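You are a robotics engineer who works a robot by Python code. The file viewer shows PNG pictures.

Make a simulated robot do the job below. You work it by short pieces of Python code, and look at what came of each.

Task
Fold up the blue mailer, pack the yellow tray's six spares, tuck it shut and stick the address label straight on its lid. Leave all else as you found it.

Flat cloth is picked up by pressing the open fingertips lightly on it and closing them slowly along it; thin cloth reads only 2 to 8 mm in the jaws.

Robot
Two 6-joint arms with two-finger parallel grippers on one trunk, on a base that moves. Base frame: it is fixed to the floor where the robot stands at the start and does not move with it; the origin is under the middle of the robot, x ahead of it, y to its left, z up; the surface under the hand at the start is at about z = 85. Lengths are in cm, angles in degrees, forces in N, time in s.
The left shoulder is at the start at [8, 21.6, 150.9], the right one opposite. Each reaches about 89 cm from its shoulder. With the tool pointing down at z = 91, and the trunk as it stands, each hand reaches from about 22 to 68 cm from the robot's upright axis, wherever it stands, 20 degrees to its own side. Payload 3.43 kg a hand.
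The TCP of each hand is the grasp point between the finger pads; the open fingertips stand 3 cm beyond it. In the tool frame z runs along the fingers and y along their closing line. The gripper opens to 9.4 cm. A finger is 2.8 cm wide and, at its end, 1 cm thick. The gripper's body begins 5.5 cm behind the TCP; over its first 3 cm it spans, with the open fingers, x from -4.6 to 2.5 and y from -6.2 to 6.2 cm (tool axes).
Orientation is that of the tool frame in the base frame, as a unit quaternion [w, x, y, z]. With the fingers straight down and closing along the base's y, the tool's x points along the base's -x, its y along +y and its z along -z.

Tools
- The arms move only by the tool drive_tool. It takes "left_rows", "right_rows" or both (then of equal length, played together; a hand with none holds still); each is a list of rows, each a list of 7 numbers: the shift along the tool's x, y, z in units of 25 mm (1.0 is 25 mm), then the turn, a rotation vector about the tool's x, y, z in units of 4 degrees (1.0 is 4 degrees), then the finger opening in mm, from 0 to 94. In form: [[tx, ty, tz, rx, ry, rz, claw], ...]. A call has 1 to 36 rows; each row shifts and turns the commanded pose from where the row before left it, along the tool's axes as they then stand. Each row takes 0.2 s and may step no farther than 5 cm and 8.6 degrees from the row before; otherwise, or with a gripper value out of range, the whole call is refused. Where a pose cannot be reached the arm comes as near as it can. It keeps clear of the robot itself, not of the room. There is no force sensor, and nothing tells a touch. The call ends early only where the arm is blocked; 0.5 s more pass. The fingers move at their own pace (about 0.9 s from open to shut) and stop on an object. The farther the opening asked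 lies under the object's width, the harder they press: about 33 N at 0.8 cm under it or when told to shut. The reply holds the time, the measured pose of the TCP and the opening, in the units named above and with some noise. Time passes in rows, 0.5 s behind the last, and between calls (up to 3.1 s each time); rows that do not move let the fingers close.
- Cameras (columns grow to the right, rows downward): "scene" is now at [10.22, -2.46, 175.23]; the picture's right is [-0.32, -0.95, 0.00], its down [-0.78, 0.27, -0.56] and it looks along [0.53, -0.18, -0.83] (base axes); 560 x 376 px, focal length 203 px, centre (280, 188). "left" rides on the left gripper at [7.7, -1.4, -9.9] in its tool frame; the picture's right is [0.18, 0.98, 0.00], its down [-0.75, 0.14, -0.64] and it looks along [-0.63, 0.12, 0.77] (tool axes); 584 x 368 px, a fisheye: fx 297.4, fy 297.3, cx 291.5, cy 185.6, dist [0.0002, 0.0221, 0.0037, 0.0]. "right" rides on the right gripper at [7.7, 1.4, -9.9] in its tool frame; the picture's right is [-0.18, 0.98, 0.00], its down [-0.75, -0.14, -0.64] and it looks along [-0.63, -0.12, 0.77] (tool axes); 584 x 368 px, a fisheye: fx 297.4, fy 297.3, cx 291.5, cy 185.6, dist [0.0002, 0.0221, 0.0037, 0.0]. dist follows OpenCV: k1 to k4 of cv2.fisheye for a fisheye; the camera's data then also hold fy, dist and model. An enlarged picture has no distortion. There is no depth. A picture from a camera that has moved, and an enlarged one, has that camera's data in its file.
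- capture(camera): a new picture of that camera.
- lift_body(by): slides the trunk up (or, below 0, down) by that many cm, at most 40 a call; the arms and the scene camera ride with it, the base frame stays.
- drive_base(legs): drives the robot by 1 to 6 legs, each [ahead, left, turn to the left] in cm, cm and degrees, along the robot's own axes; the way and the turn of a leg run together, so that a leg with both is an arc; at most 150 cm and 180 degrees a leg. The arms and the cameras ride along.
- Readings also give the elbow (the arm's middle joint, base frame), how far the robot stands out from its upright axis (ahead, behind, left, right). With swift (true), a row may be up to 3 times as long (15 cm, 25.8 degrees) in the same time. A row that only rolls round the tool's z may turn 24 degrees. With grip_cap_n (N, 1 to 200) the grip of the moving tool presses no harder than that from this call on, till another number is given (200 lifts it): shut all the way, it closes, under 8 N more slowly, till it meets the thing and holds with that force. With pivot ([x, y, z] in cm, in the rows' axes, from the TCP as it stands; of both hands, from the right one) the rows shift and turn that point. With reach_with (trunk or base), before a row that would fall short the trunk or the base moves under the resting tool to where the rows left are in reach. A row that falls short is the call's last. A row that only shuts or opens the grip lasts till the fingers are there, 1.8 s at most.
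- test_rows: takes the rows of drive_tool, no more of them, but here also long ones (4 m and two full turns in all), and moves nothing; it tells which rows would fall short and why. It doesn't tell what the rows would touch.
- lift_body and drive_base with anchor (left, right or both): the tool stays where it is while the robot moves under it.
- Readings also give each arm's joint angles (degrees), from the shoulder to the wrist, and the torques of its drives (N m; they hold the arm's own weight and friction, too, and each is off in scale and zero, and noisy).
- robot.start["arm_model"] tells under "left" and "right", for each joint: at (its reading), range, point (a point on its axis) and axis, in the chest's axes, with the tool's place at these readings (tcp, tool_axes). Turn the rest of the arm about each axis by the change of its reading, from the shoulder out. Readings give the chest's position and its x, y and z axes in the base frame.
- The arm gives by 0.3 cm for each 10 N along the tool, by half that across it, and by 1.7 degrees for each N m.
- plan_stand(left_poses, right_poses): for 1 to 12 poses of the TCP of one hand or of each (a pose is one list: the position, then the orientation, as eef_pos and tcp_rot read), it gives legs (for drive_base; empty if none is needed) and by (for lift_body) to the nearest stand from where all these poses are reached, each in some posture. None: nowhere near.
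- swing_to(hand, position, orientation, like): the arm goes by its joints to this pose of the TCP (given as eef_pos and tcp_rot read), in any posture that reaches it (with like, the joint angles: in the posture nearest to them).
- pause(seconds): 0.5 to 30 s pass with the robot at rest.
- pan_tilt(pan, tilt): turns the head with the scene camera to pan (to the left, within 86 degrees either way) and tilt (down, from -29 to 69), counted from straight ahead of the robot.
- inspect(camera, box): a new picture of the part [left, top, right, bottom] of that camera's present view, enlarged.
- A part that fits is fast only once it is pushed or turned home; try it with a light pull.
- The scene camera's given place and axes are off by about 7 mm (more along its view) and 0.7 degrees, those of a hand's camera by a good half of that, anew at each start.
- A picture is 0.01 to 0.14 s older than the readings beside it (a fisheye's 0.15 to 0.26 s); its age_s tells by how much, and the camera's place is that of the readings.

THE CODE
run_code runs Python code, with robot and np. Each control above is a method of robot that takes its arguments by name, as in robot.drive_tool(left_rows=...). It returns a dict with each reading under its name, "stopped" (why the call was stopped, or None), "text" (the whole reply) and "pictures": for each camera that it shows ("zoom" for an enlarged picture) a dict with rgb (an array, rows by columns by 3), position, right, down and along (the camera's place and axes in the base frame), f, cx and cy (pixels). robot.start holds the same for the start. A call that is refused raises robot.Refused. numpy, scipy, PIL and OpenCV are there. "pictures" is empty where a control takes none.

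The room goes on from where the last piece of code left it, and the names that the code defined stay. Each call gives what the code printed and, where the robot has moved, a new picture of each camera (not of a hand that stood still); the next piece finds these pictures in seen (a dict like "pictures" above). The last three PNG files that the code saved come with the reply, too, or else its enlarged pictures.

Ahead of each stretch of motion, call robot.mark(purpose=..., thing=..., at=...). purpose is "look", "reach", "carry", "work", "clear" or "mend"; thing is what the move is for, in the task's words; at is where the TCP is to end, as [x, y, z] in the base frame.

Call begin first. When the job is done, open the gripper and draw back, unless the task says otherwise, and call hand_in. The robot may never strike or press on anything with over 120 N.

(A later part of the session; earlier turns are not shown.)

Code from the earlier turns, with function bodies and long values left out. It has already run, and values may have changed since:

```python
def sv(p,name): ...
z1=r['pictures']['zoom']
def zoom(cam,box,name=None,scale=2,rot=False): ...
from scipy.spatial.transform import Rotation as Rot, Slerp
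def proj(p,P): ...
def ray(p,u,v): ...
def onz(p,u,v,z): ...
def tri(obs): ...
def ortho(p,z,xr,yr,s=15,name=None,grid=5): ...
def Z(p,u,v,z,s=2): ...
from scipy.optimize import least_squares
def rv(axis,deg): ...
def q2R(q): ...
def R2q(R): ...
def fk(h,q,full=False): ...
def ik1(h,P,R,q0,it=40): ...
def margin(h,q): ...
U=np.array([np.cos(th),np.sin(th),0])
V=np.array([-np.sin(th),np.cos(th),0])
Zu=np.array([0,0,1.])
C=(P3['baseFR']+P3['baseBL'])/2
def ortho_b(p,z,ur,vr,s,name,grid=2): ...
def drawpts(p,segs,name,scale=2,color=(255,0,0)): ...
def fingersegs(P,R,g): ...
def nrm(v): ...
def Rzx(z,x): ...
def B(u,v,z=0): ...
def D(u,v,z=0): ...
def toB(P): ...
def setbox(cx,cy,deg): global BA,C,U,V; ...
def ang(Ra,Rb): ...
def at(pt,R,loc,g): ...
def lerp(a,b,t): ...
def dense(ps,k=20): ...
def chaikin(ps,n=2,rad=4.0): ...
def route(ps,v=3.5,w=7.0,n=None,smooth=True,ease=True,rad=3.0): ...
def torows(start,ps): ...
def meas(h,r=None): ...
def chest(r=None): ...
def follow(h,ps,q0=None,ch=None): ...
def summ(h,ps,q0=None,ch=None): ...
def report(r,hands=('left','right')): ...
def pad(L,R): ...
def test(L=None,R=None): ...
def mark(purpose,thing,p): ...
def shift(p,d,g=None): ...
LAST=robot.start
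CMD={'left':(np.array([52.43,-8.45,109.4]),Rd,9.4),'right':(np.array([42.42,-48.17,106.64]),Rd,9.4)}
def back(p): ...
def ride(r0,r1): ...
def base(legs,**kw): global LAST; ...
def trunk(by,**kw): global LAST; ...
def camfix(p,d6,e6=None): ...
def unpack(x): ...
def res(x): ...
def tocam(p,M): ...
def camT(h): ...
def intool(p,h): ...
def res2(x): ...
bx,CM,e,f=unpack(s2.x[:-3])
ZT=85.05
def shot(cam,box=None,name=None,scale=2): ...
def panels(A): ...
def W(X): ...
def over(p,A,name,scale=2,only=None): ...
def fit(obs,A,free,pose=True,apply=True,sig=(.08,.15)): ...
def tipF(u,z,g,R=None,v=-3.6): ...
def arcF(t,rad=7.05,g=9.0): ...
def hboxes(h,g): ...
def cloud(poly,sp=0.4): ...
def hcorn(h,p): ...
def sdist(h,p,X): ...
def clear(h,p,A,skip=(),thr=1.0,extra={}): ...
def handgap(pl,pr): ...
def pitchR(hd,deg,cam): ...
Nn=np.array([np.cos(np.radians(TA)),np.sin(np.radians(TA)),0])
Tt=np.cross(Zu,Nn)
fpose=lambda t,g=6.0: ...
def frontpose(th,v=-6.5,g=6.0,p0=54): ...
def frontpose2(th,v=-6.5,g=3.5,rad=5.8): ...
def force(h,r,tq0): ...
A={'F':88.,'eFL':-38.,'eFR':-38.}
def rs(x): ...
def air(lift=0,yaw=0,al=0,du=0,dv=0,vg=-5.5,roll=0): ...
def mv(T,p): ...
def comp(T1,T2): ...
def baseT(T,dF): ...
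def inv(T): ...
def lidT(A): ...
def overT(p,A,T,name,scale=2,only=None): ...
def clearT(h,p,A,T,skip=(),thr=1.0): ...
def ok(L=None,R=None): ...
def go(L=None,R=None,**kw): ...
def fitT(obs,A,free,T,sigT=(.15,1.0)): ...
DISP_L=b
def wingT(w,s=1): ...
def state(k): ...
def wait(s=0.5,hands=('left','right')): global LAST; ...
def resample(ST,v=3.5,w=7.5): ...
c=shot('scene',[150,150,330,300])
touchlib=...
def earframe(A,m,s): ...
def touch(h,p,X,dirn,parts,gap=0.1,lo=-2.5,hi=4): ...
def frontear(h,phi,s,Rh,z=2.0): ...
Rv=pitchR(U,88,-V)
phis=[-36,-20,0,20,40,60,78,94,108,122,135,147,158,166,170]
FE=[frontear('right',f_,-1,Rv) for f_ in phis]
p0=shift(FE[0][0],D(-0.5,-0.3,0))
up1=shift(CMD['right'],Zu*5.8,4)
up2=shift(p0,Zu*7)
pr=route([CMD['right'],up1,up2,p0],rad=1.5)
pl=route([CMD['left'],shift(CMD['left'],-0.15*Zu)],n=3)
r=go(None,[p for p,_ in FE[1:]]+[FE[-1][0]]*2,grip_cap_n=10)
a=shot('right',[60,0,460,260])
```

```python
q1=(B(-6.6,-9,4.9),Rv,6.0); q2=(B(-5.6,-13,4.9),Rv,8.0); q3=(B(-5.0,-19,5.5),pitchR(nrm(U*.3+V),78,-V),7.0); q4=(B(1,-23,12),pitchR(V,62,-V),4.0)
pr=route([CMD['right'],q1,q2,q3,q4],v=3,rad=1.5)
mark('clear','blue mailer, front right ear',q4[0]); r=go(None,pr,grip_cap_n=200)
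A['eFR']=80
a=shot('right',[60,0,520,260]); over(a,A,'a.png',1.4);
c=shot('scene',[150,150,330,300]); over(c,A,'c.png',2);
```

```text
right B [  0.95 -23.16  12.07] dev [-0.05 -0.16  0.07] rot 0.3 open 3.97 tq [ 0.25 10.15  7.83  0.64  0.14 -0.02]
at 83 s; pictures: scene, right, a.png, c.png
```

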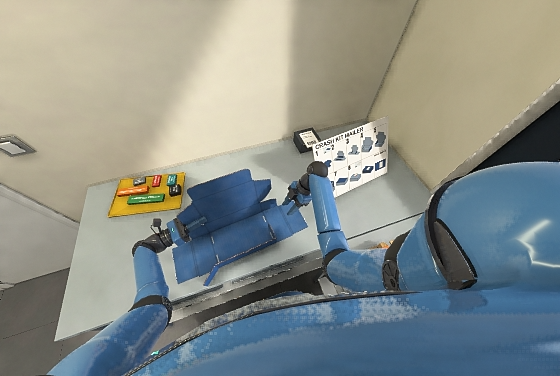

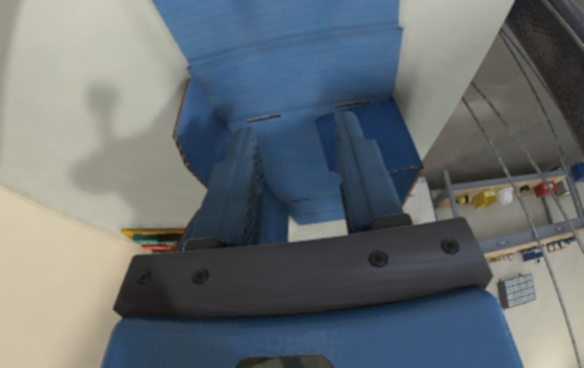

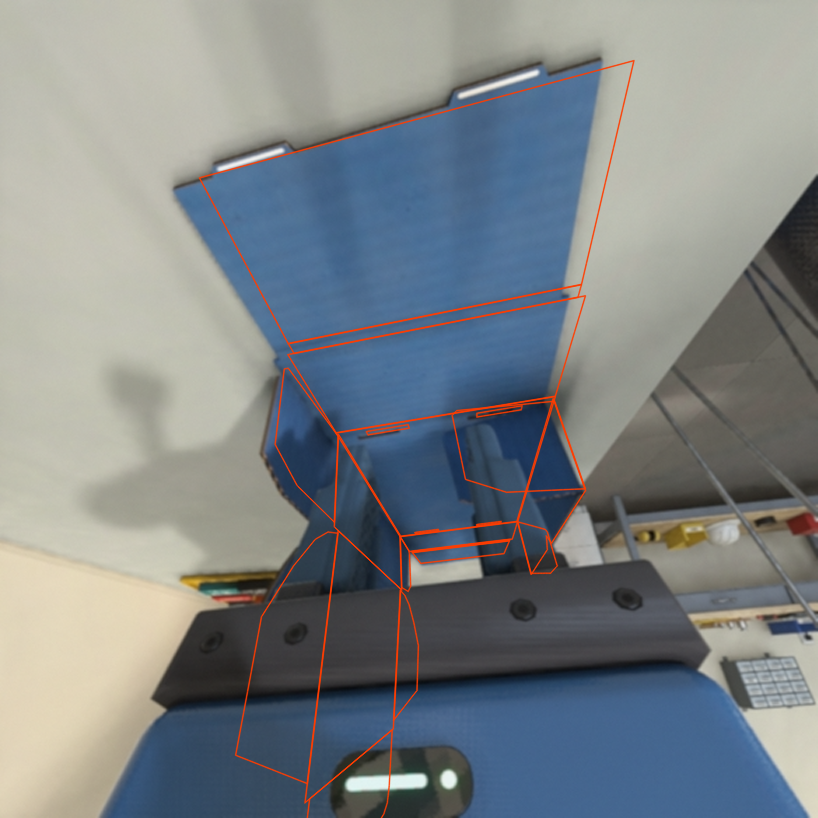

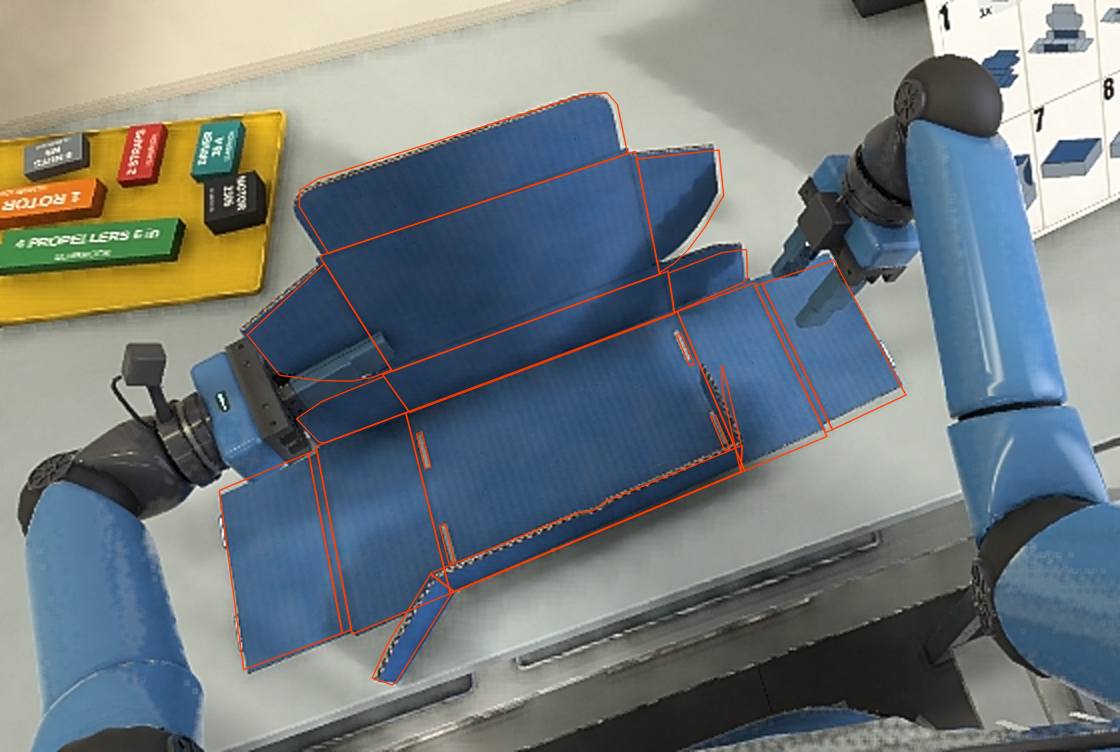

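```python
a2=shot('right',[290,70,450,230],'b.png',1.3)
s=fit([(a,1.4,[('iR',1,601,59),('iR',2,174,188),('oR',1,567,293),('oR',2,275,359),('F',0,551,403),('F',1,584,491),('eFR',4,446,436),('eFR',3,458,494),('eBR',3,264,453),('eBR',4,279,378)]),
 (c,2,[('iL',1,246,672),('iL',2,221,494),('iR',1,901,389),('iR',2,832,258),('F',6,447,592),('F',5,433,577),('eFL',3,374,679),('F',1,738,447),('D',1,628,151),('D',2,317,258),('wR',5,713,147),('eBR',3,741,245),('D',0,656,270),('eFR',3,700,363)])],A,['F','B','D','eFL','eFR','wR','eBR'])
over(a2,A,'b.png',1.3);
```

```text
pose [53.53 -7.77 -5.44] moved [ 0.41 -0.14  1.29] +- [0.17 0.11 0.3 ] {'F': (84.5, 0.9), 'B': (85.5, 1.8), 'D': (-0.9, 2.7), 'eFL': (-38.4, 1.7), 'eFR': (92.3, 1.7), 'wR': (-4.8, 2.6), 'eBR': (-0.6, 1.4)} maxres 3.1
at 83 s; pictures: b.png
```

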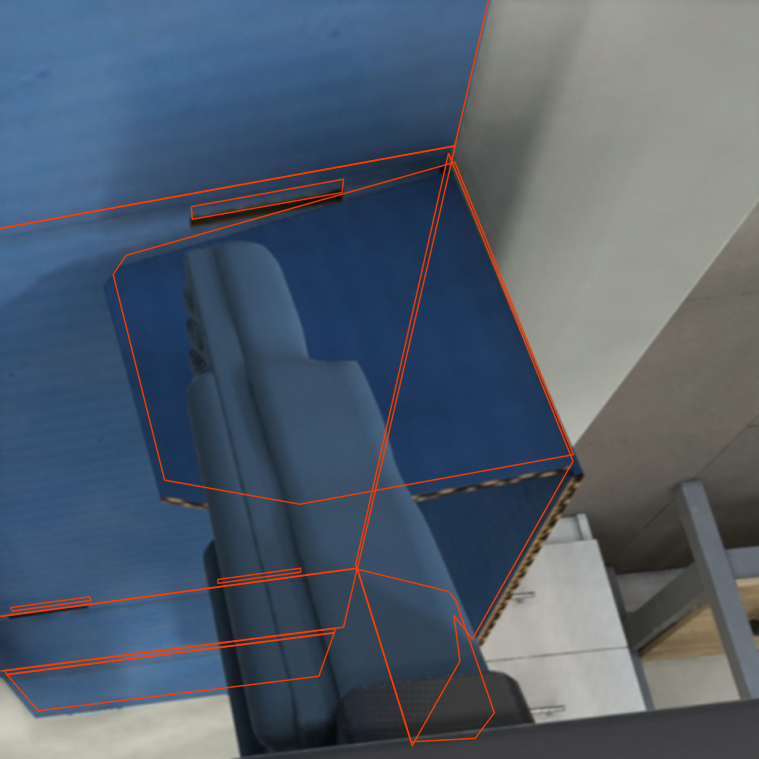

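```python
def backear(h,phi,s,A,z=2.8):
    a=dict(A); key='eB'+('L' if s>0 else 'R'); a[key]=phi; o,d,up,n=earframe(a,'B',s)
    az=np.radians(np.interp(phi,[20,150],[0,85])); hd=-s*V*np.cos(az)+U*np.sin(az)
    Rh=pitchR(hd,np.interp(phi,[0,60,130],[50,60,66]),-hd)
    pt=o+np.interp(phi,[0,90,168],[5.6,5.8,5.6])*d+z*up
    p=at(pt+1.2*n,Rh,(0,0,3),0.5); return touch(h,p,W(cloud(panels(a)[key],0.25)),nrm(n*[1,1,0]),('f-','f-u','f+','f+u')),a
phis=[-6,8,24,40,55,70,84,98,111,124,136,147,157,164,168]
BE=[backear('right',f_,-1,A) for f_ in phis]
for f_,(p,a_) in zip(phis,BE): print(f_,toB(p[0]+3*p[1][:,2]),clear('right',p,a_,thr=1.0))
def cardcloud():
    a_,b_=np.array([51.4,-48.3,85.05]),np.array([49.3,-89.9,85.05]); e=nrm(b_-a_); n=np.cross(Zu,e); n=n*np.sign(n[0])
    up=nrm(Zu+0.3*n); G=np.array([a_+e*i+up*j for i in np.arange(0,42,1.) for j in np.arange(0,30,1.)]); return G
z1c=camfix(z1,CM['scene']); cc=camfix(c,[0]*6)
print('card corners',tri([(z1c,119,113),(DISP_L,742/1.6,0)])[0], Z(z1c,123,352,85.1,1), Z(cc,969,268,85.1),Z(cc,869,131,85.1),Z(z1c,416,277,85.1,1))
k0=zoom('scene',[295,100,400,215],'a.png',2); k0=camfix(k0,CM['scene'])
```

```text
-6 [ 11.28 -17.89   2.73] ['eBR/f+u 0.06']
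8 [  9.56 -18.37   2.84] ['eBR/f+u 0.07']
24 [  7.77 -18.41   2.97] ['eBR/f+u 0.14']
40 [  6.09 -17.94   3.09] ['eBR/f+ 0.06']
55 [  4.81 -17.23   3.18] ['eBR/f+ 0.06']
70 [  3.68 -16.07   3.26] ['eBR/f+ 0.07']
84 [  2.95 -14.9    3.31] ['eBR/f+ 0.07']
98 [  2.57 -13.38   3.33] ['eBR/f+ 0.07']
111 [  2.55 -12.08   3.32] ['eFR/f+u 0.10', 'eBR/f+ 0.09']
124 [  2.84 -10.77   3.29] ['eBR/f+ 0.05']
136 [ 3.39 -9.61  3.25] ['eBR/f+ 0.07']
147 [ 4.1  -8.68  3.19] ['eBR/f+ 0.09']
157 [ 4.89 -7.98  3.13] ['eBR/f+ 0.10']
164 [ 5.63 -7.54  3.08] ['eBR/f+ 0.10']
168 [ 6.03 -7.35  3.05] ['eBR/f+ 0.12']
card corners [ 61.97 -47.61 107.77] [ 50.18 -48.39  85.1 ] [ 50.06 -48.22  85.1 ] [ 68.81 -48.87  85.1 ] [ 47.91 -90.43  85.1 ]
at 83 s; pictures: a.png
```

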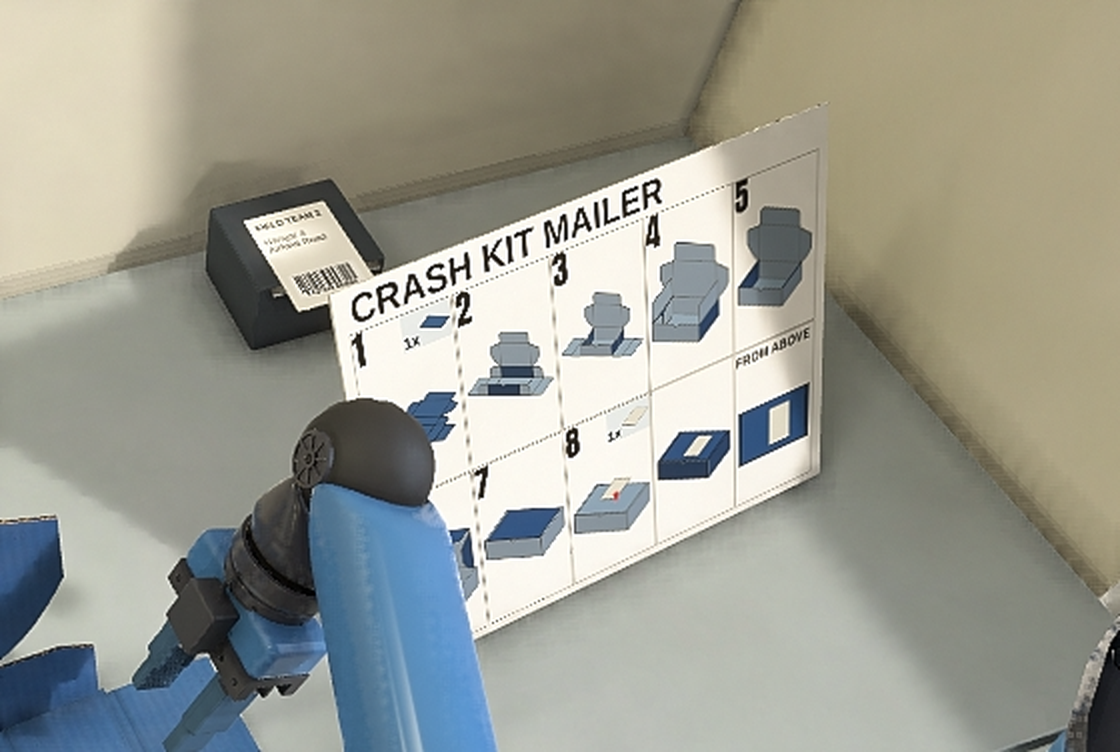

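```python
ct=tri([(z1c,119,113),(k0,330/2,293/2)]); print(ct)
ca=np.array([50.1,-48.3,85.05]); cb=np.array([47.9,-90.4,85.05]); ctop=ct[0]
CARD=np.array([ca+(cb-ca)*i+(ctop-ca)*j for i in np.linspace(0,1,40) for j in np.linspace(0,1,30)]+[ca+(cb-ca)*i+np.array([18.7,-.6,0])*j for i in np.linspace(0,1,20) for j in np.linspace(0,1,15)])
EX={'card':CARD}
def backear(h,phi,s,A,z=2.8):
    a=dict(A); key='eB'+('L' if s>0 else 'R'); a[key]=phi; o,d,up,n=earframe(a,'B',s)
    az=np.radians(np.interp(phi,[30,165],[0,80])); hd=-s*V*np.cos(az)+U*np.sin(az)
    Rh=pitchR(hd,np.interp(phi,[0,60,100,125,160],[54,64,76,76,68]),-hd)
    pt=o+np.interp(phi,[0,90,168],[5.6,5.2,5.5])*d+z*up
    p=at(pt+1.2*n,Rh,(0,0,3),0.5); return touch(h,p,W(cloud(panels(a)[key],0.25)),nrm(n*[1,1,0]),('f-','f-u','f+','f+u')),a
phis=[-8,6,20,34,48,61,74,87,100,112,124,135,146,156,164,169]
BE=[backear('right',f_,-1,A) for f_ in phis]
for f_,(p,a_) in zip(phis,BE): print(f_,toB(p[0]+3*p[1][:,2]),clear('right',p,a_,skip=('eBR',),thr=1.5,extra=EX))
p0=BE[0][0]; pr=route([CMD['right'],shift(p0,D(-1,-5,5.5)),shift(p0,D(0,-3.2,3.5)),p0],rad=1.5)
print([clear('right',p,A,thr=1.0,extra=EX) for p in pr]); summ('right',pr+[p for p,_ in BE[1:]]);
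```

```text
(array([ 63.67, -47.4 , 113.09]), [0.0001436504167194113, 0.00014365041668581386])
-8 [ 11.56 -17.77   2.72] ['card/wrist 0.64']
6 [  9.86 -18.3    2.82] ['card/wrist 0.56']
20 [  8.22 -18.31   2.93] ['wR/dark 1.49', 'card/wrist 1.26']
34 [  6.92 -18.05   3.03] ['wR/dark 0.97']
48 [  5.69 -17.46   3.12] ['wR/dark 1.45']
61 [  4.68 -16.62   3.19] []
74 [  3.95 -15.73   3.24] []
87 [  3.41 -14.62   3.27] []
100 [  3.07 -13.31   3.29] []
112 [  2.99 -12.15   3.29] ['eFR/f+u 1.27']
124 [  3.18 -10.94   3.27] []
135 [ 3.59 -9.88  3.23] []
146 [ 4.21 -8.93  3.19] []
156 [ 5.02 -8.14  3.13] []
164 [ 5.71 -7.65  3.08] ['B/f- 1.27']
169 [ 6.24 -7.39  3.05] ['B/f- 0.77']
[[], [], ['card/cam 0.21'], ['card/wrist -1.95'], ['card/wrist -1.32'], ['card/wrist -0.07'], ['card/wrist 0.64']]
right 22 rows err 0.01 margin 7@0 dq 12 elbowz 111 wristz 107 minJ6 73 q@ [  12.   10.   91.   29. -108.  -99.] qend [-23.   4.  90.  -3. -73.   8.]
at 83 s; pictures: none, as the robot has not moved
```

```python
def backear(h,phi,s,A,z=2.8):
    a=dict(A); key='eB'+('L' if s>0 else 'R'); a[key]=phi; o,d,up,n=earframe(a,'B',s)
    az=np.radians(np.interp(phi,[30,165],[0,80])); hd=-s*V*np.cos(az)+U*np.sin(az)
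    Rh=pitchR(hd,np.interp(phi,[0,30,60,100,125,160],[66,62,64,76,76,68]),-hd)
    pt=o+np.interp(phi,[0,40,90,168],[6.6,6.6,5.2,5.5])*d+z*up
    p=at(pt+1.2*n,Rh,(0,0,3),0.5); return touch(h,p,W(cloud(panels(a)[key],0.25)),nrm(n*[1,1,0]),('f-','f-u','f+','f+u')),a
BE=[backear('right',f_,-1,A) for f_ in phis]
print([clear('right',p,a_,skip=('eBR',),thr=1.5,extra=EX) for p,a_ in BE])
p0=BE[0][0]; pr=route([CMD['right'],shift(p0,D(-5,-1.2,5.3)),shift(p0,D(0,-1.0,5.0)),p0],rad=1.0,v=3)
cl=[clear('right',p,A,thr=2.0,extra=EX) for p in pr]; print(cl); summ('right',pr+[p for p,_ in BE[1:]]);
```

```text
[['wR/dark 0.45'], ['wR/dark 1.03'], ['wR/dark 1.38'], [], [], [], [], [], [], ['eFR/f+u 1.27'], [], [], [], [], ['B/f- 1.27'], ['B/f- 0.77']]
[[], [], ['wR/dark 1.49'], ['eBR/f+ 1.51', 'wR/dark 0.66'], ['eBR/f+ 1.37', 'wR/dark 0.29'], ['eBR/f+u 1.04', 'wR/dark 0.19'], ['eBR/f+u 1.01', 'wR/dark 0.45']]
right 22 rows err 0.01 margin 7@0 dq 12 elbowz 111 wristz 109 minJ6 73 q@ [  11.   10.   93.   28. -108.  -98.] qend [-23.   4.  90.  -3. -73.   8.]
at 83 s; pictures: none, as the robot has not moved
```

```python
BEp=[shift(p,-V*np.interp(f_,[20,48],[0.35,0])) for f_,(p,_) in zip(phis,BE)]
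p0=BEp[0]; pr=route([CMD['right'],shift(p0,D(-5,-1.2,5.3)),shift(p0,D(0,-1.0,5.0)),p0],rad=1.0,v=3)
Lhold=CMD['left']; pl=route([Lhold,(Lhold[0],rv(U,1.5)@Lhold[1],0)],n=3)
mark('reach','blue mailer, back right ear',p0[0]); r=go(pl,pr)
pr=route(BEp,smooth=False,w=7.5,v=2.0)
mark('work','blue mailer, back right ear',pr[-1][0]); r=go(None,pr); report(r,['left'])
a=shot('right',[60,0,460,260]); over(a,BE[-1][1],'a.png',1.4);
c=shot('scene',[150,150,330,300]); over(c,BE[-1][1],'c.png',2);
```

```text
left B [ 8.89 13.78 12.01] dev [0.16 0.1  0.35] rot 1.2 open 0.64 tq [-3.13  8.91  4.67 -1.12  0.29  0.04]
right B [ 11.43 -20.44   5.29] dev [-0.12 -0.08 -0.16] rot 0.4 open 0.52 tq [-0.16 15.31  7.95  0.36  0.09  0.03]
right B [ 5.19 -7.68  5.81] dev [ 0.06 -0.09 -0.02] rot 0.3 open 0.52 tq [-0.09 10.43  8.57 -0.04  0.79 -0.02]
left B [ 8.89 13.75 12.  ] dev [0.16 0.07 0.34] rot 1.0 open 0.64 tq [-2.92  8.69  4.6  -0.96  0.25  0.06]
at 88 s; pictures: scene, right, left, a.png, c.png
```

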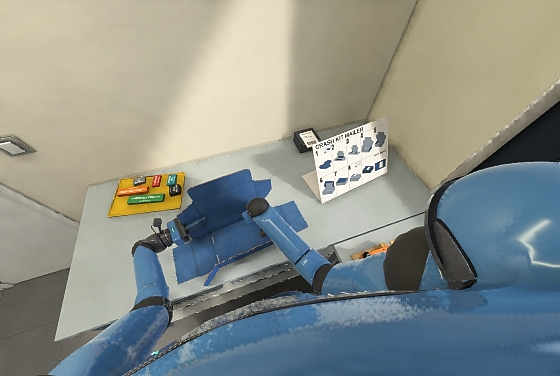

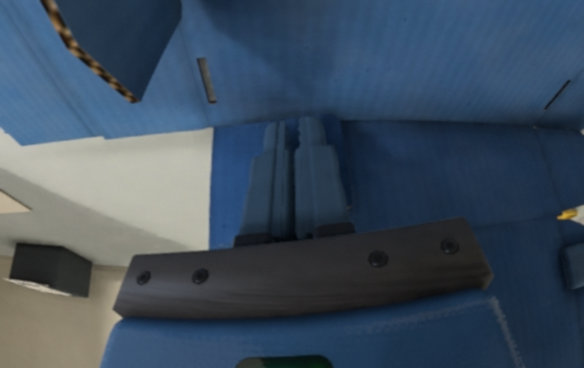

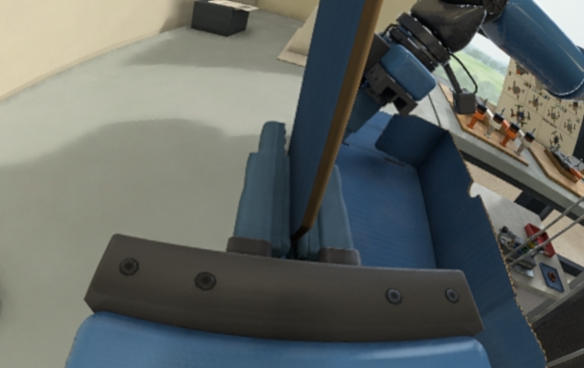

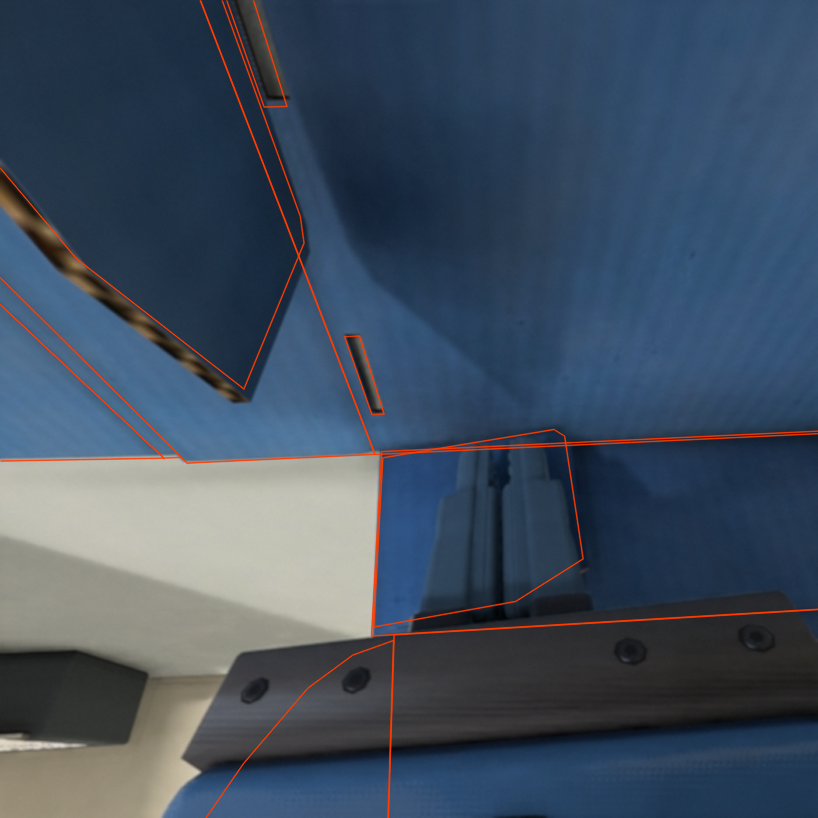

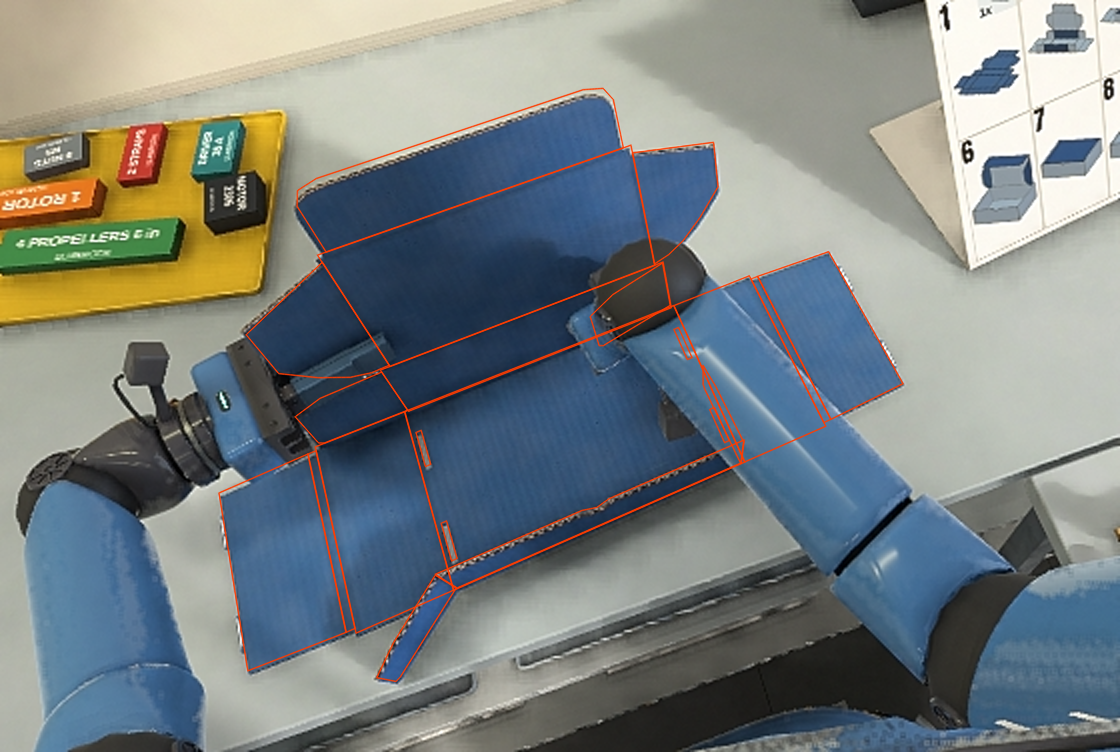

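```python
US=-1.0
def sideR(s,pitch,cam=None): return pitchR(-s*V,pitch,-U if cam is None else cam)
stbR=at(B(US,-31.3,1.9),sideR(-1,38),(0,0,3),0.5)
back=[BEp[i] for i in (15,13,11,9,7,6)]
m1=at(B(1.5,-20,4.5),pitchR(V,65,nrm(-U-V*.6)),(0,0,3),.5); m2=at(B(US,-29.5,5.5),sideR(-1,45),(0,0,3),.5)
pr=route(back+[m1,m2,shift(stbR,D(0,-.3,1.5)),stbR],v=2.8,w=7.5,rad=1)
Hp=B(0,20.2,0); Rr=rv(U,-5.0); Troll=(Rr,Hp-Rr@Hp)
Lup=shift(mv(Troll,Lhold),0.3*Zu)
pl=[CMD['left']]*(len(pr)-2)+route([CMD['left'],Lup],n=6)
A['eBR']=85
print([clear('right',p,A,skip=('eBR',),thr=1.0,extra=EX) for p in pr[6:]], clear('right',stbR,A,thr=4,extra=EX)); summ('right',pr); summ('left',pl)
mark('reach','blue mailer, right side wall',stbR[0]); r=go(pl,pr)
a=shot('right',[60,0,520,260]); overT(a,A,Troll,'a.png',1.4);
c=shot('scene',[150,150,330,300]); overT(c,A,Troll,'c.png',2);
```

```text
[[], [], [], [], [], [], [], [], [], [], [], [], ['card/dark 0.07'], ['card/dark -0.38', 'table/f- 0.91']] ['iR/f+ 2.98', 'card/dark -0.38', 'table/f- 0.91']
right 20 rows err 0.00 margin 6@17 dq 14 elbowz 111 wristz 101 minJ6 73 q@ [  30.   20.   61.   39. -109.  -32.] qend [  33.   27.   42.   40. -103.  -41.]
left 24 rows err 0.01 margin 17@23 dq 2 elbowz 113 wristz 96 minJ6 94 q@ [ 23.  19.  45.  90. -98.  69.] qend [ 23.  19.  45.  90. -98.  69.]
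left B [ 8.82 14.73 12.39] dev [ 0.09  0.   -0.09] rot 0.4 open 0.64 tq [-2.4  13.61  6.27  1.39 -0.58  0.04]
right B [ -0.78 -33.8    3.7 ] dev [ 0.22 -0.13 -0.05] rot 0.4 open 0.52 tq [ 0.03 14.28  6.44  0.71 -0.51  0.03]
at 93 s; pictures: scene, right, left, a.png, c.png
```

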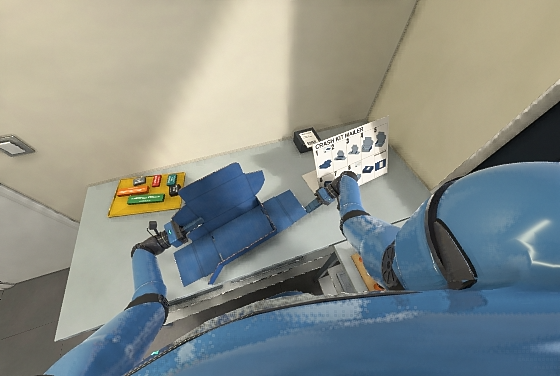

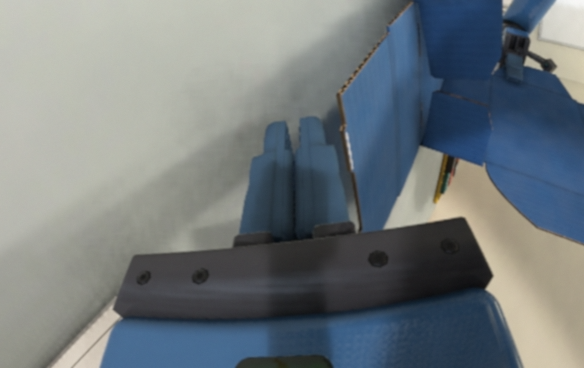

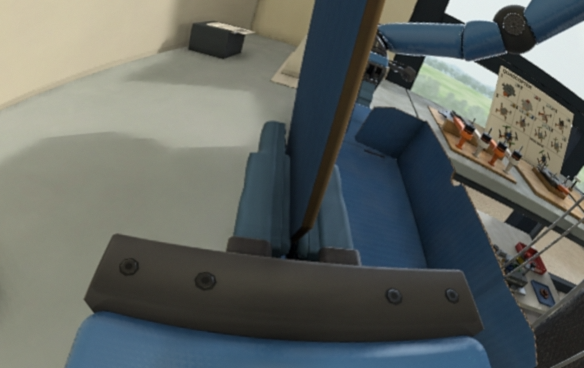

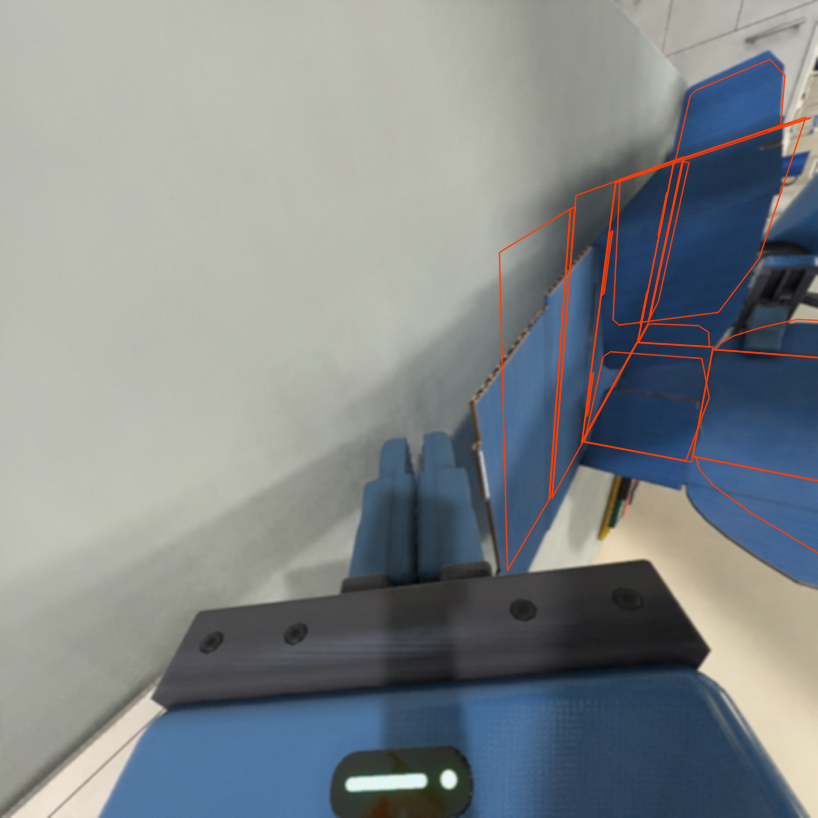

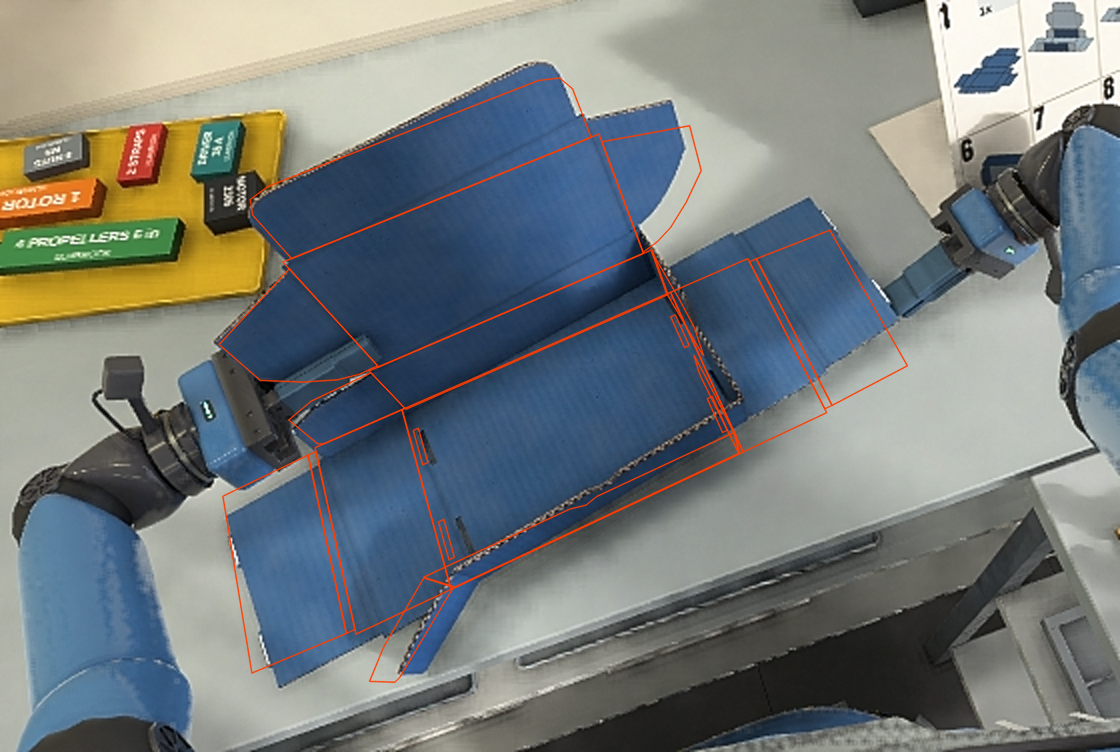

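```python
def fit6(obs,A,free,T=None,sigT=(3,10)):
    T=T or (np.eye(3),np.zeros(3)); n=len(free); H=T[0]@B(0,0,0)+T[1]
    def mk(x):
        a=dict(A); a.update(zip(free,[float(v) for v in x[6:6+n]])); R=Rot.from_rotvec(np.radians(x[3]*U+x[4]*V+x[5]*Zu)).as_matrix(); return a,comp((R,H-R@H+D(*x[:3])),T)
    def rs(x):
        a,Tb=mk(x); P=panels(a); o=[]
        for j,(p,sc,ob) in enumerate(obs):
            e=x[6+n+6*j:12+n+6*j]; X=W(np.array([P[k][i] for k,i,_,_ in ob]))@Tb[0].T+Tb[1]
            o+=list(((proj(camfix(p,e),X)*sc-np.array([b[2:] for b in ob]))/2.5).ravel())+list(e[:3]/.12)+list(e[3:]/.15)
        return np.r_[o,x[:3]/sigT[0],x[3:6]/sigT[1]]
    s=least_squares(rs,np.r_[np.zeros(6),[A.get(k,0.) for k in free],np.zeros(6*len(obs))],loss='soft_l1'); a,Tb=mk(s.x)
    print('dT',s.x[:6],{k:round(float(a[k]),1) for k in free},'maxres %.1f'%np.abs(s.fun).max(),int(np.abs(s.fun).argmax())//2); return a,Tb
def PB(a,T,k,i): return toB(W(panels(a)[k][i])@T[0].T+T[1])
Aa,Tb=fit6([(c,2,[('iL',1,280,687),('iL',2,226,514),('iR',1,897,322),('iR',2,808,198),('oR',2,733,235),('F',6,472,594),('F',5,454,577),('eFL',3,400,671),('F',1,738,402),('D',1,578,118),('D',2,284,261),('wR',5,671,101),('D',0,637,228),('slotL-1',0,462,517),('slotL1',0,436,464)]),
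 (a,1.4,[('iR',1,473,401),('oR',1,547,297),('B',0,582,463),('B',1,683,488),('eBR',4,608,391),('eBR',3,696,397),('eFR',4,607,368),('eFR',3,697,356)])],A,['F','B','D','eFR','eBR','oR','iR'],Troll)
print([(k,i,PB(Aa,Tb,k,i)) for k,i in [('iR',1),('iR',2),('base',0),('base',3),('base',1),('base',2)]])
overT(a,Aa,Tb,'a.png',1.4);
```

```text
dT [ 1.28 -0.69 -0.19  0.3  -1.91  6.07] {'F': 85.1, 'B': 82.0, 'D': 0.7, 'eFR': 92.3, 'eBR': 89.1, 'oR': 0.0, 'iR': -0.1} maxres 5.3 5
[('iR', 1, array([ -3.28, -30.02,   3.88])), ('iR', 2, array([ 11.75, -28.43,   4.39])), ('base', 0, array([ -5.65, -14.21,   2.53])), ('base', 3, array([ 10.83, -12.46,   3.08])), ('base', 1, array([-8.28, 11.26,  0.38])), ('base', 2, array([ 8.2 , 13.02,  0.93]))]
at 93 s; pictures: a.png
```

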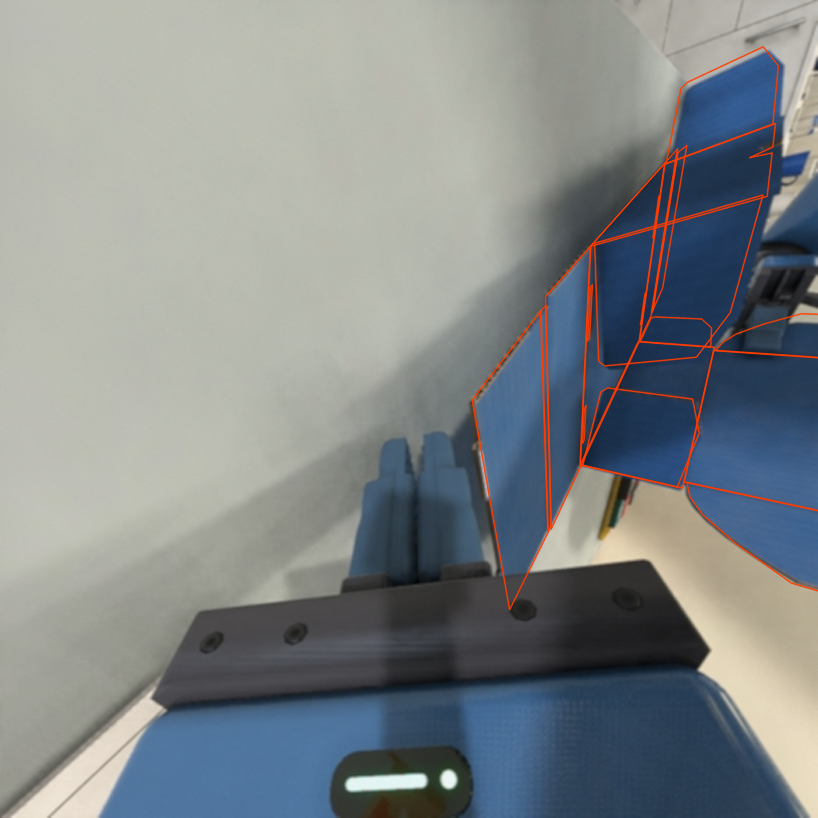

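```python
Uo,Vo=U.copy(),V.copy(); cnew=C+D(1.28,-0.75); setbox(cnew[0],cnew[1],BA+6.07); A.update(Aa); A.update(B=87,oR=0,iR=0)
def sidepose(s,x,z,pitch,g,u,ref='L',yaw=0):
    """pad tip of the lower (L) or upper (U) finger at x cm outside the side crease, height z"""
    R=rv(Zu,yaw)@sideR(s,pitch); t=np.radians(pitch); cd=-s*V*np.sin(t)+Zu*np.cos(t); sg=np.sign(R[:,1]@cd)
    return at(B(u,s*(12.85+x),z),R,(0,(sg if ref=='U' else -sg)*g/2,3),g)
K=[sidepose(-1,13.9,2.2,38,.5,-5.0,'U',-6),sidepose(-1,11.9,4.7,38,.5,-4.6,'U',-6),sidepose(-1,8.2,9.2,38,5,-3,'U',-5),sidepose(-1,5.4,5.4,40,6.8,-1.5,'L',-3),sidepose(-1,2.2,5.6,53,6.6,-.5,'L',-1),sidepose(-1,0.2,5.8,70,6.2,-.5)]
AK=[dict(A,oR=o,sR=p/2,iR=p/2) for o,p in [(4,2),(22,18),(40,35),(57,70),(68,88),(90,97)]]
for p,a_ in zip(K,AK): print(toB(p[0]),clear('right',p,a_,thr=1.2,extra=EX))
pr=route([CMD['right'],K[0]],n=4)+route(K,v=1.5,w=4.5,rad=.8)
Ldn=shift(Lhold,0*Zu); Lf=(Lhold[0]-0.5*U,rv(U,0.8)@Lhold[1],0)
pl=[CMD['left']]*3+route([CMD['left'],Ldn],n=5)+route([Ldn,Lf],n=3)
print(min(min(sdist('right',p,CARD).values()) for p in pr)); summ('right',pr)
mark('work','blue mailer, right side wall',K[-1][0]); r=go(pl,pr); print(r['text'][:200])
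a=shot('right',[60,0,520,260]); over(a,AK[-1],'a.png',1.4);
b=shot('left',[300,60,540,260]); over(b,AK[-1],'b.png',1.4);
c=shot('scene',[150,150,330,300]); over(c,AK[-1],'c.png',2);
```

```text
[ -5.26 -29.25   3.85] ['iR/f- -0.24', 'card/dark 0.40', 'table/f- 1.02']
[ -4.86 -27.25   6.35] ['iR/f+u 0.17']
[ -3.34 -24.94   9.08] ['iR/f+ 0.13']
[ -1.51 -18.36   9.93] ['iR/f+ -0.47']
[ -0.49 -14.22   9.98] ['oR/f- 0.09', 'sR/f- 0.49', 'iR/f+ -0.42']
[ -0.5  -11.16   9.68] ['eFR/f- 0.86', 'eBR/f- 0.49', 'oR/f- 0.28', 'sR/f- 0.94', 'iR/f+ 0.24']
-0.0451631971760551
right 22 rows err 0.01 margin 6@9 dq 4 elbowz 112 wristz 101 minJ6 101 q@ [  22.   16.   69.   47. -109.  -23.] qend [  -8.    9.   91.   20. -101.    0.]
left B [ 8.58 13.75 11.92] dev [0.15 0.18 0.26] rot 1.4 open 0.64 tq [-3.84  8.06  3.86 -0.84 -0.24  0.34]
right B [ -0.52 -11.17   9.69] dev [-0.02 -0.01  0.01] rot 0.3 open 6.25 tq [-0.09 10.93  7.02  0.5   0.13 -0.02]
time: 98.0
left_eef_pos: [63.16, 5.21, 96.97]
left_tcp_rot: [0.491, 0.545, -0.458, 0.502]
left_opening: 0.64
left_joint angles: [21.5, 15.3, 0.0, 51.8, 87.3, -94.5, 71.4]
left_joint torques: [-3.84, 8
at 98 s; pictures: scene, right, left, a.png, b.png, c.png
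```

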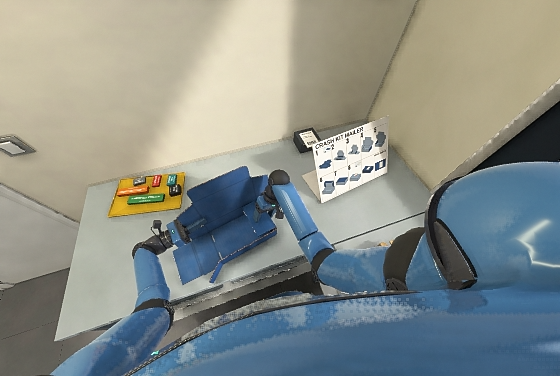

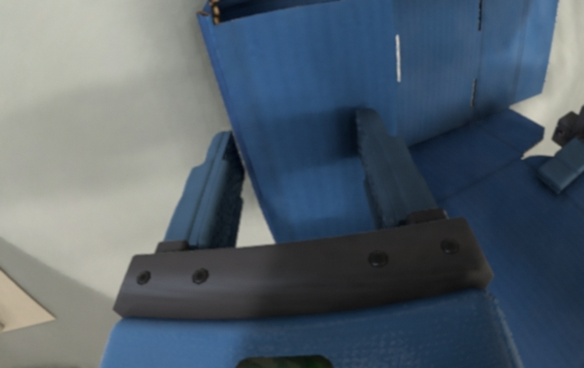

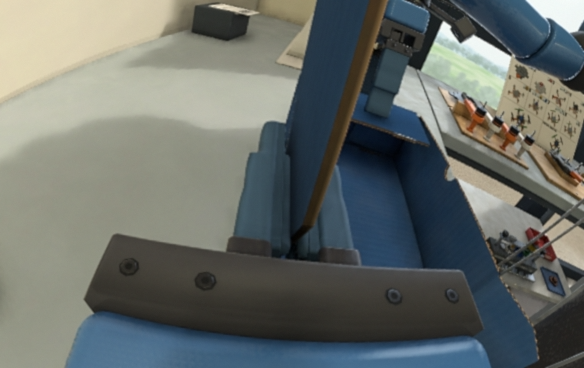

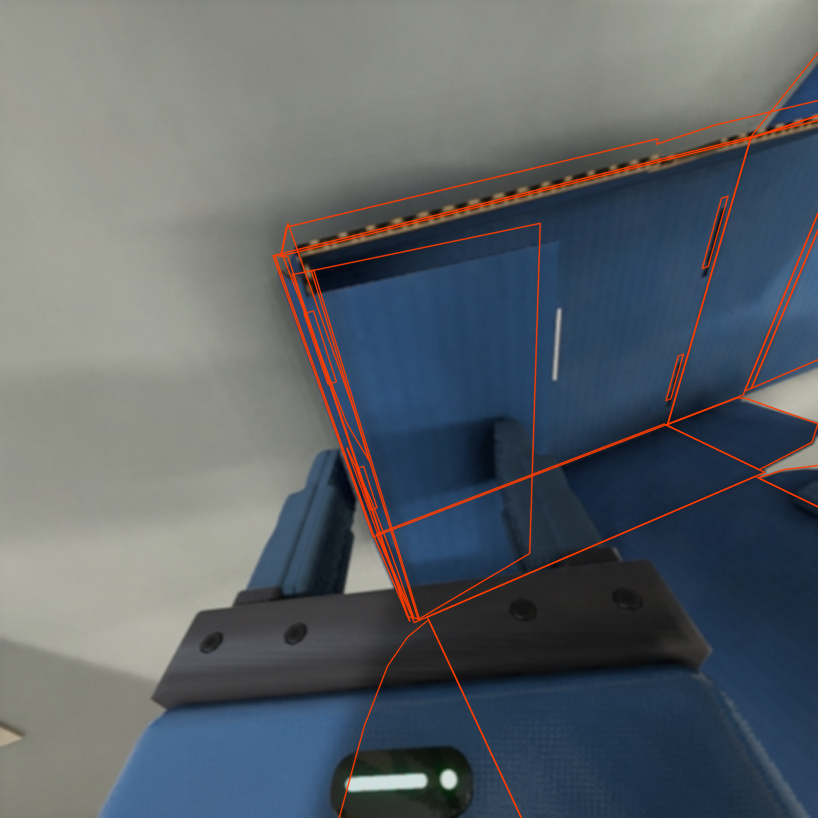

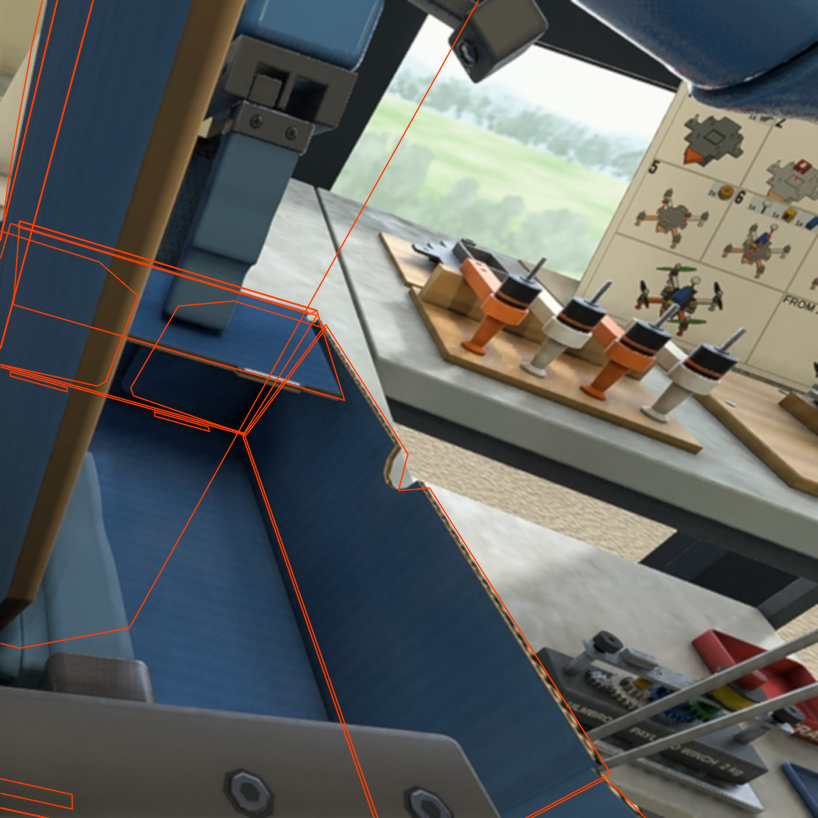

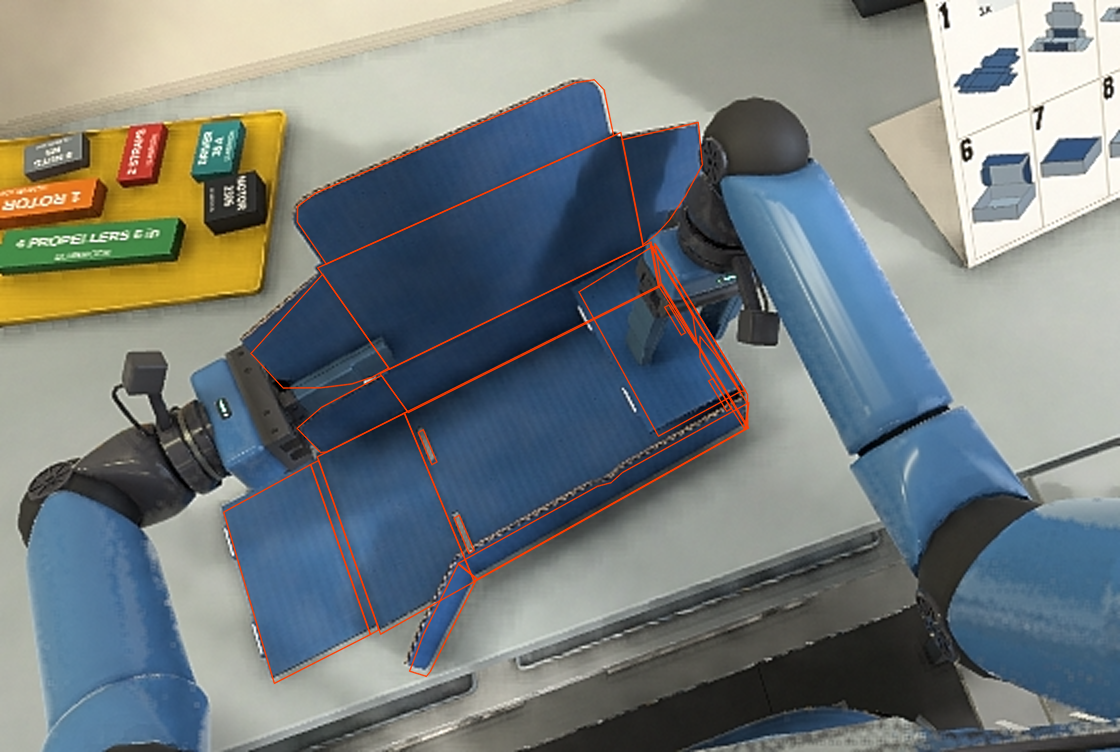

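```python
K2=[CMD['right'],sidepose(-1,0.3,4.9,87,5.6,-.5),sidepose(-1,0.35,3.2,90,4.6,-.5),sidepose(-1,0.35,2.0,90,3.3,-.5),sidepose(-1,0.35,1.5,90,2.2,-.5)]
pr=route(K2,v=0.9,w=5,rad=.4)
fin=(B(-.5,-12.5,4.45),pr[-1][1],0.9)
pr+=[pr[-1],fin,fin]; summ('right',pr)
mark('work','blue mailer, right inner wall',fin[0]); r=go(None,pr); print(r['text']); report(r,['left'])
AL=dict(A,oR=90,sR=90,iR=90)
a=shot('right',[150,0,430,260]); over(a,AL,'a.png',1.4);
b=shot('left',[320,100,450,220],'b.png',1.5)
c=shot('scene',[235,185,285,235],'c.png',2)
```

```text
right 12 rows err 0.01 margin 14@0 dq 5 elbowz 112 wristz 110 minJ6 93 q@ [  -8.    9.   91.   18. -101.    1.] qend [-15.  10.  84.   0. -93.   4.]
right B [ -0.49 -12.34   4.75] dev [0.01 0.16 0.3 ] rot 1.6 open 1.71 tq [ 0.78  7.91  4.38 -1.42  0.26  0.22]
time: 100.8
left_eef_pos: [63.11, 5.1, 97.02]
left_tcp_rot: [0.491, 0.546, -0.458, 0.501]
left_opening: 0.64
left_joint angles: [21.4, 15.3, 0.0, 51.9, 87.1, -94.4, 71.5]
left_joint torques: [-3.35, 8.59, 0.0, 4.29, -0.6, -0.16, 0.3]
left_elbow: [33.83, 20.11, 112.78]
right_eef_pos: [54.38, -20.98, 89.8]
right_tcp_rot: [0.004, -0.009, 1.0, 0.013]
right_opening: 1.71
right_joint angles: [-14.7, 9.3, 0.0, 84.5, 1.4, -93.3, 3.1]
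right_joint torques: [0.78, 7.91, 0.86, 4.38, -1.42, 0.26, 0.22]
right_elbow: [22.57, -23.68, 111.92]
right joints allow a turn about the tool's z of: [160.0, -170.0]
trunk travel left (down, up): [-80.0, 4.0]
robot x, y, heading: [9.36, -1.86, -10.9]
stands out: [55.0, 40.2, 41.5, 34.7]
chest position: [9.1, -1.81, 147.04]
chest axes: [[0.9825, -0.1863, 0.0012], [0.1863, 0.9825, -0.0001], [-0.0012, 0.0004, 1.0]]
head pan, tilt: [-18.8, 55.9]
left B [ 8.53 13.64 11.97] dev [0.1  0.07 0.31] rot 1.2 open 0.64 tq [-3.35  8.59  4.29 -0.6  -0.16  0.3 ]
at 101 s; pictures: scene, right, a.png, b.png, c.png
```

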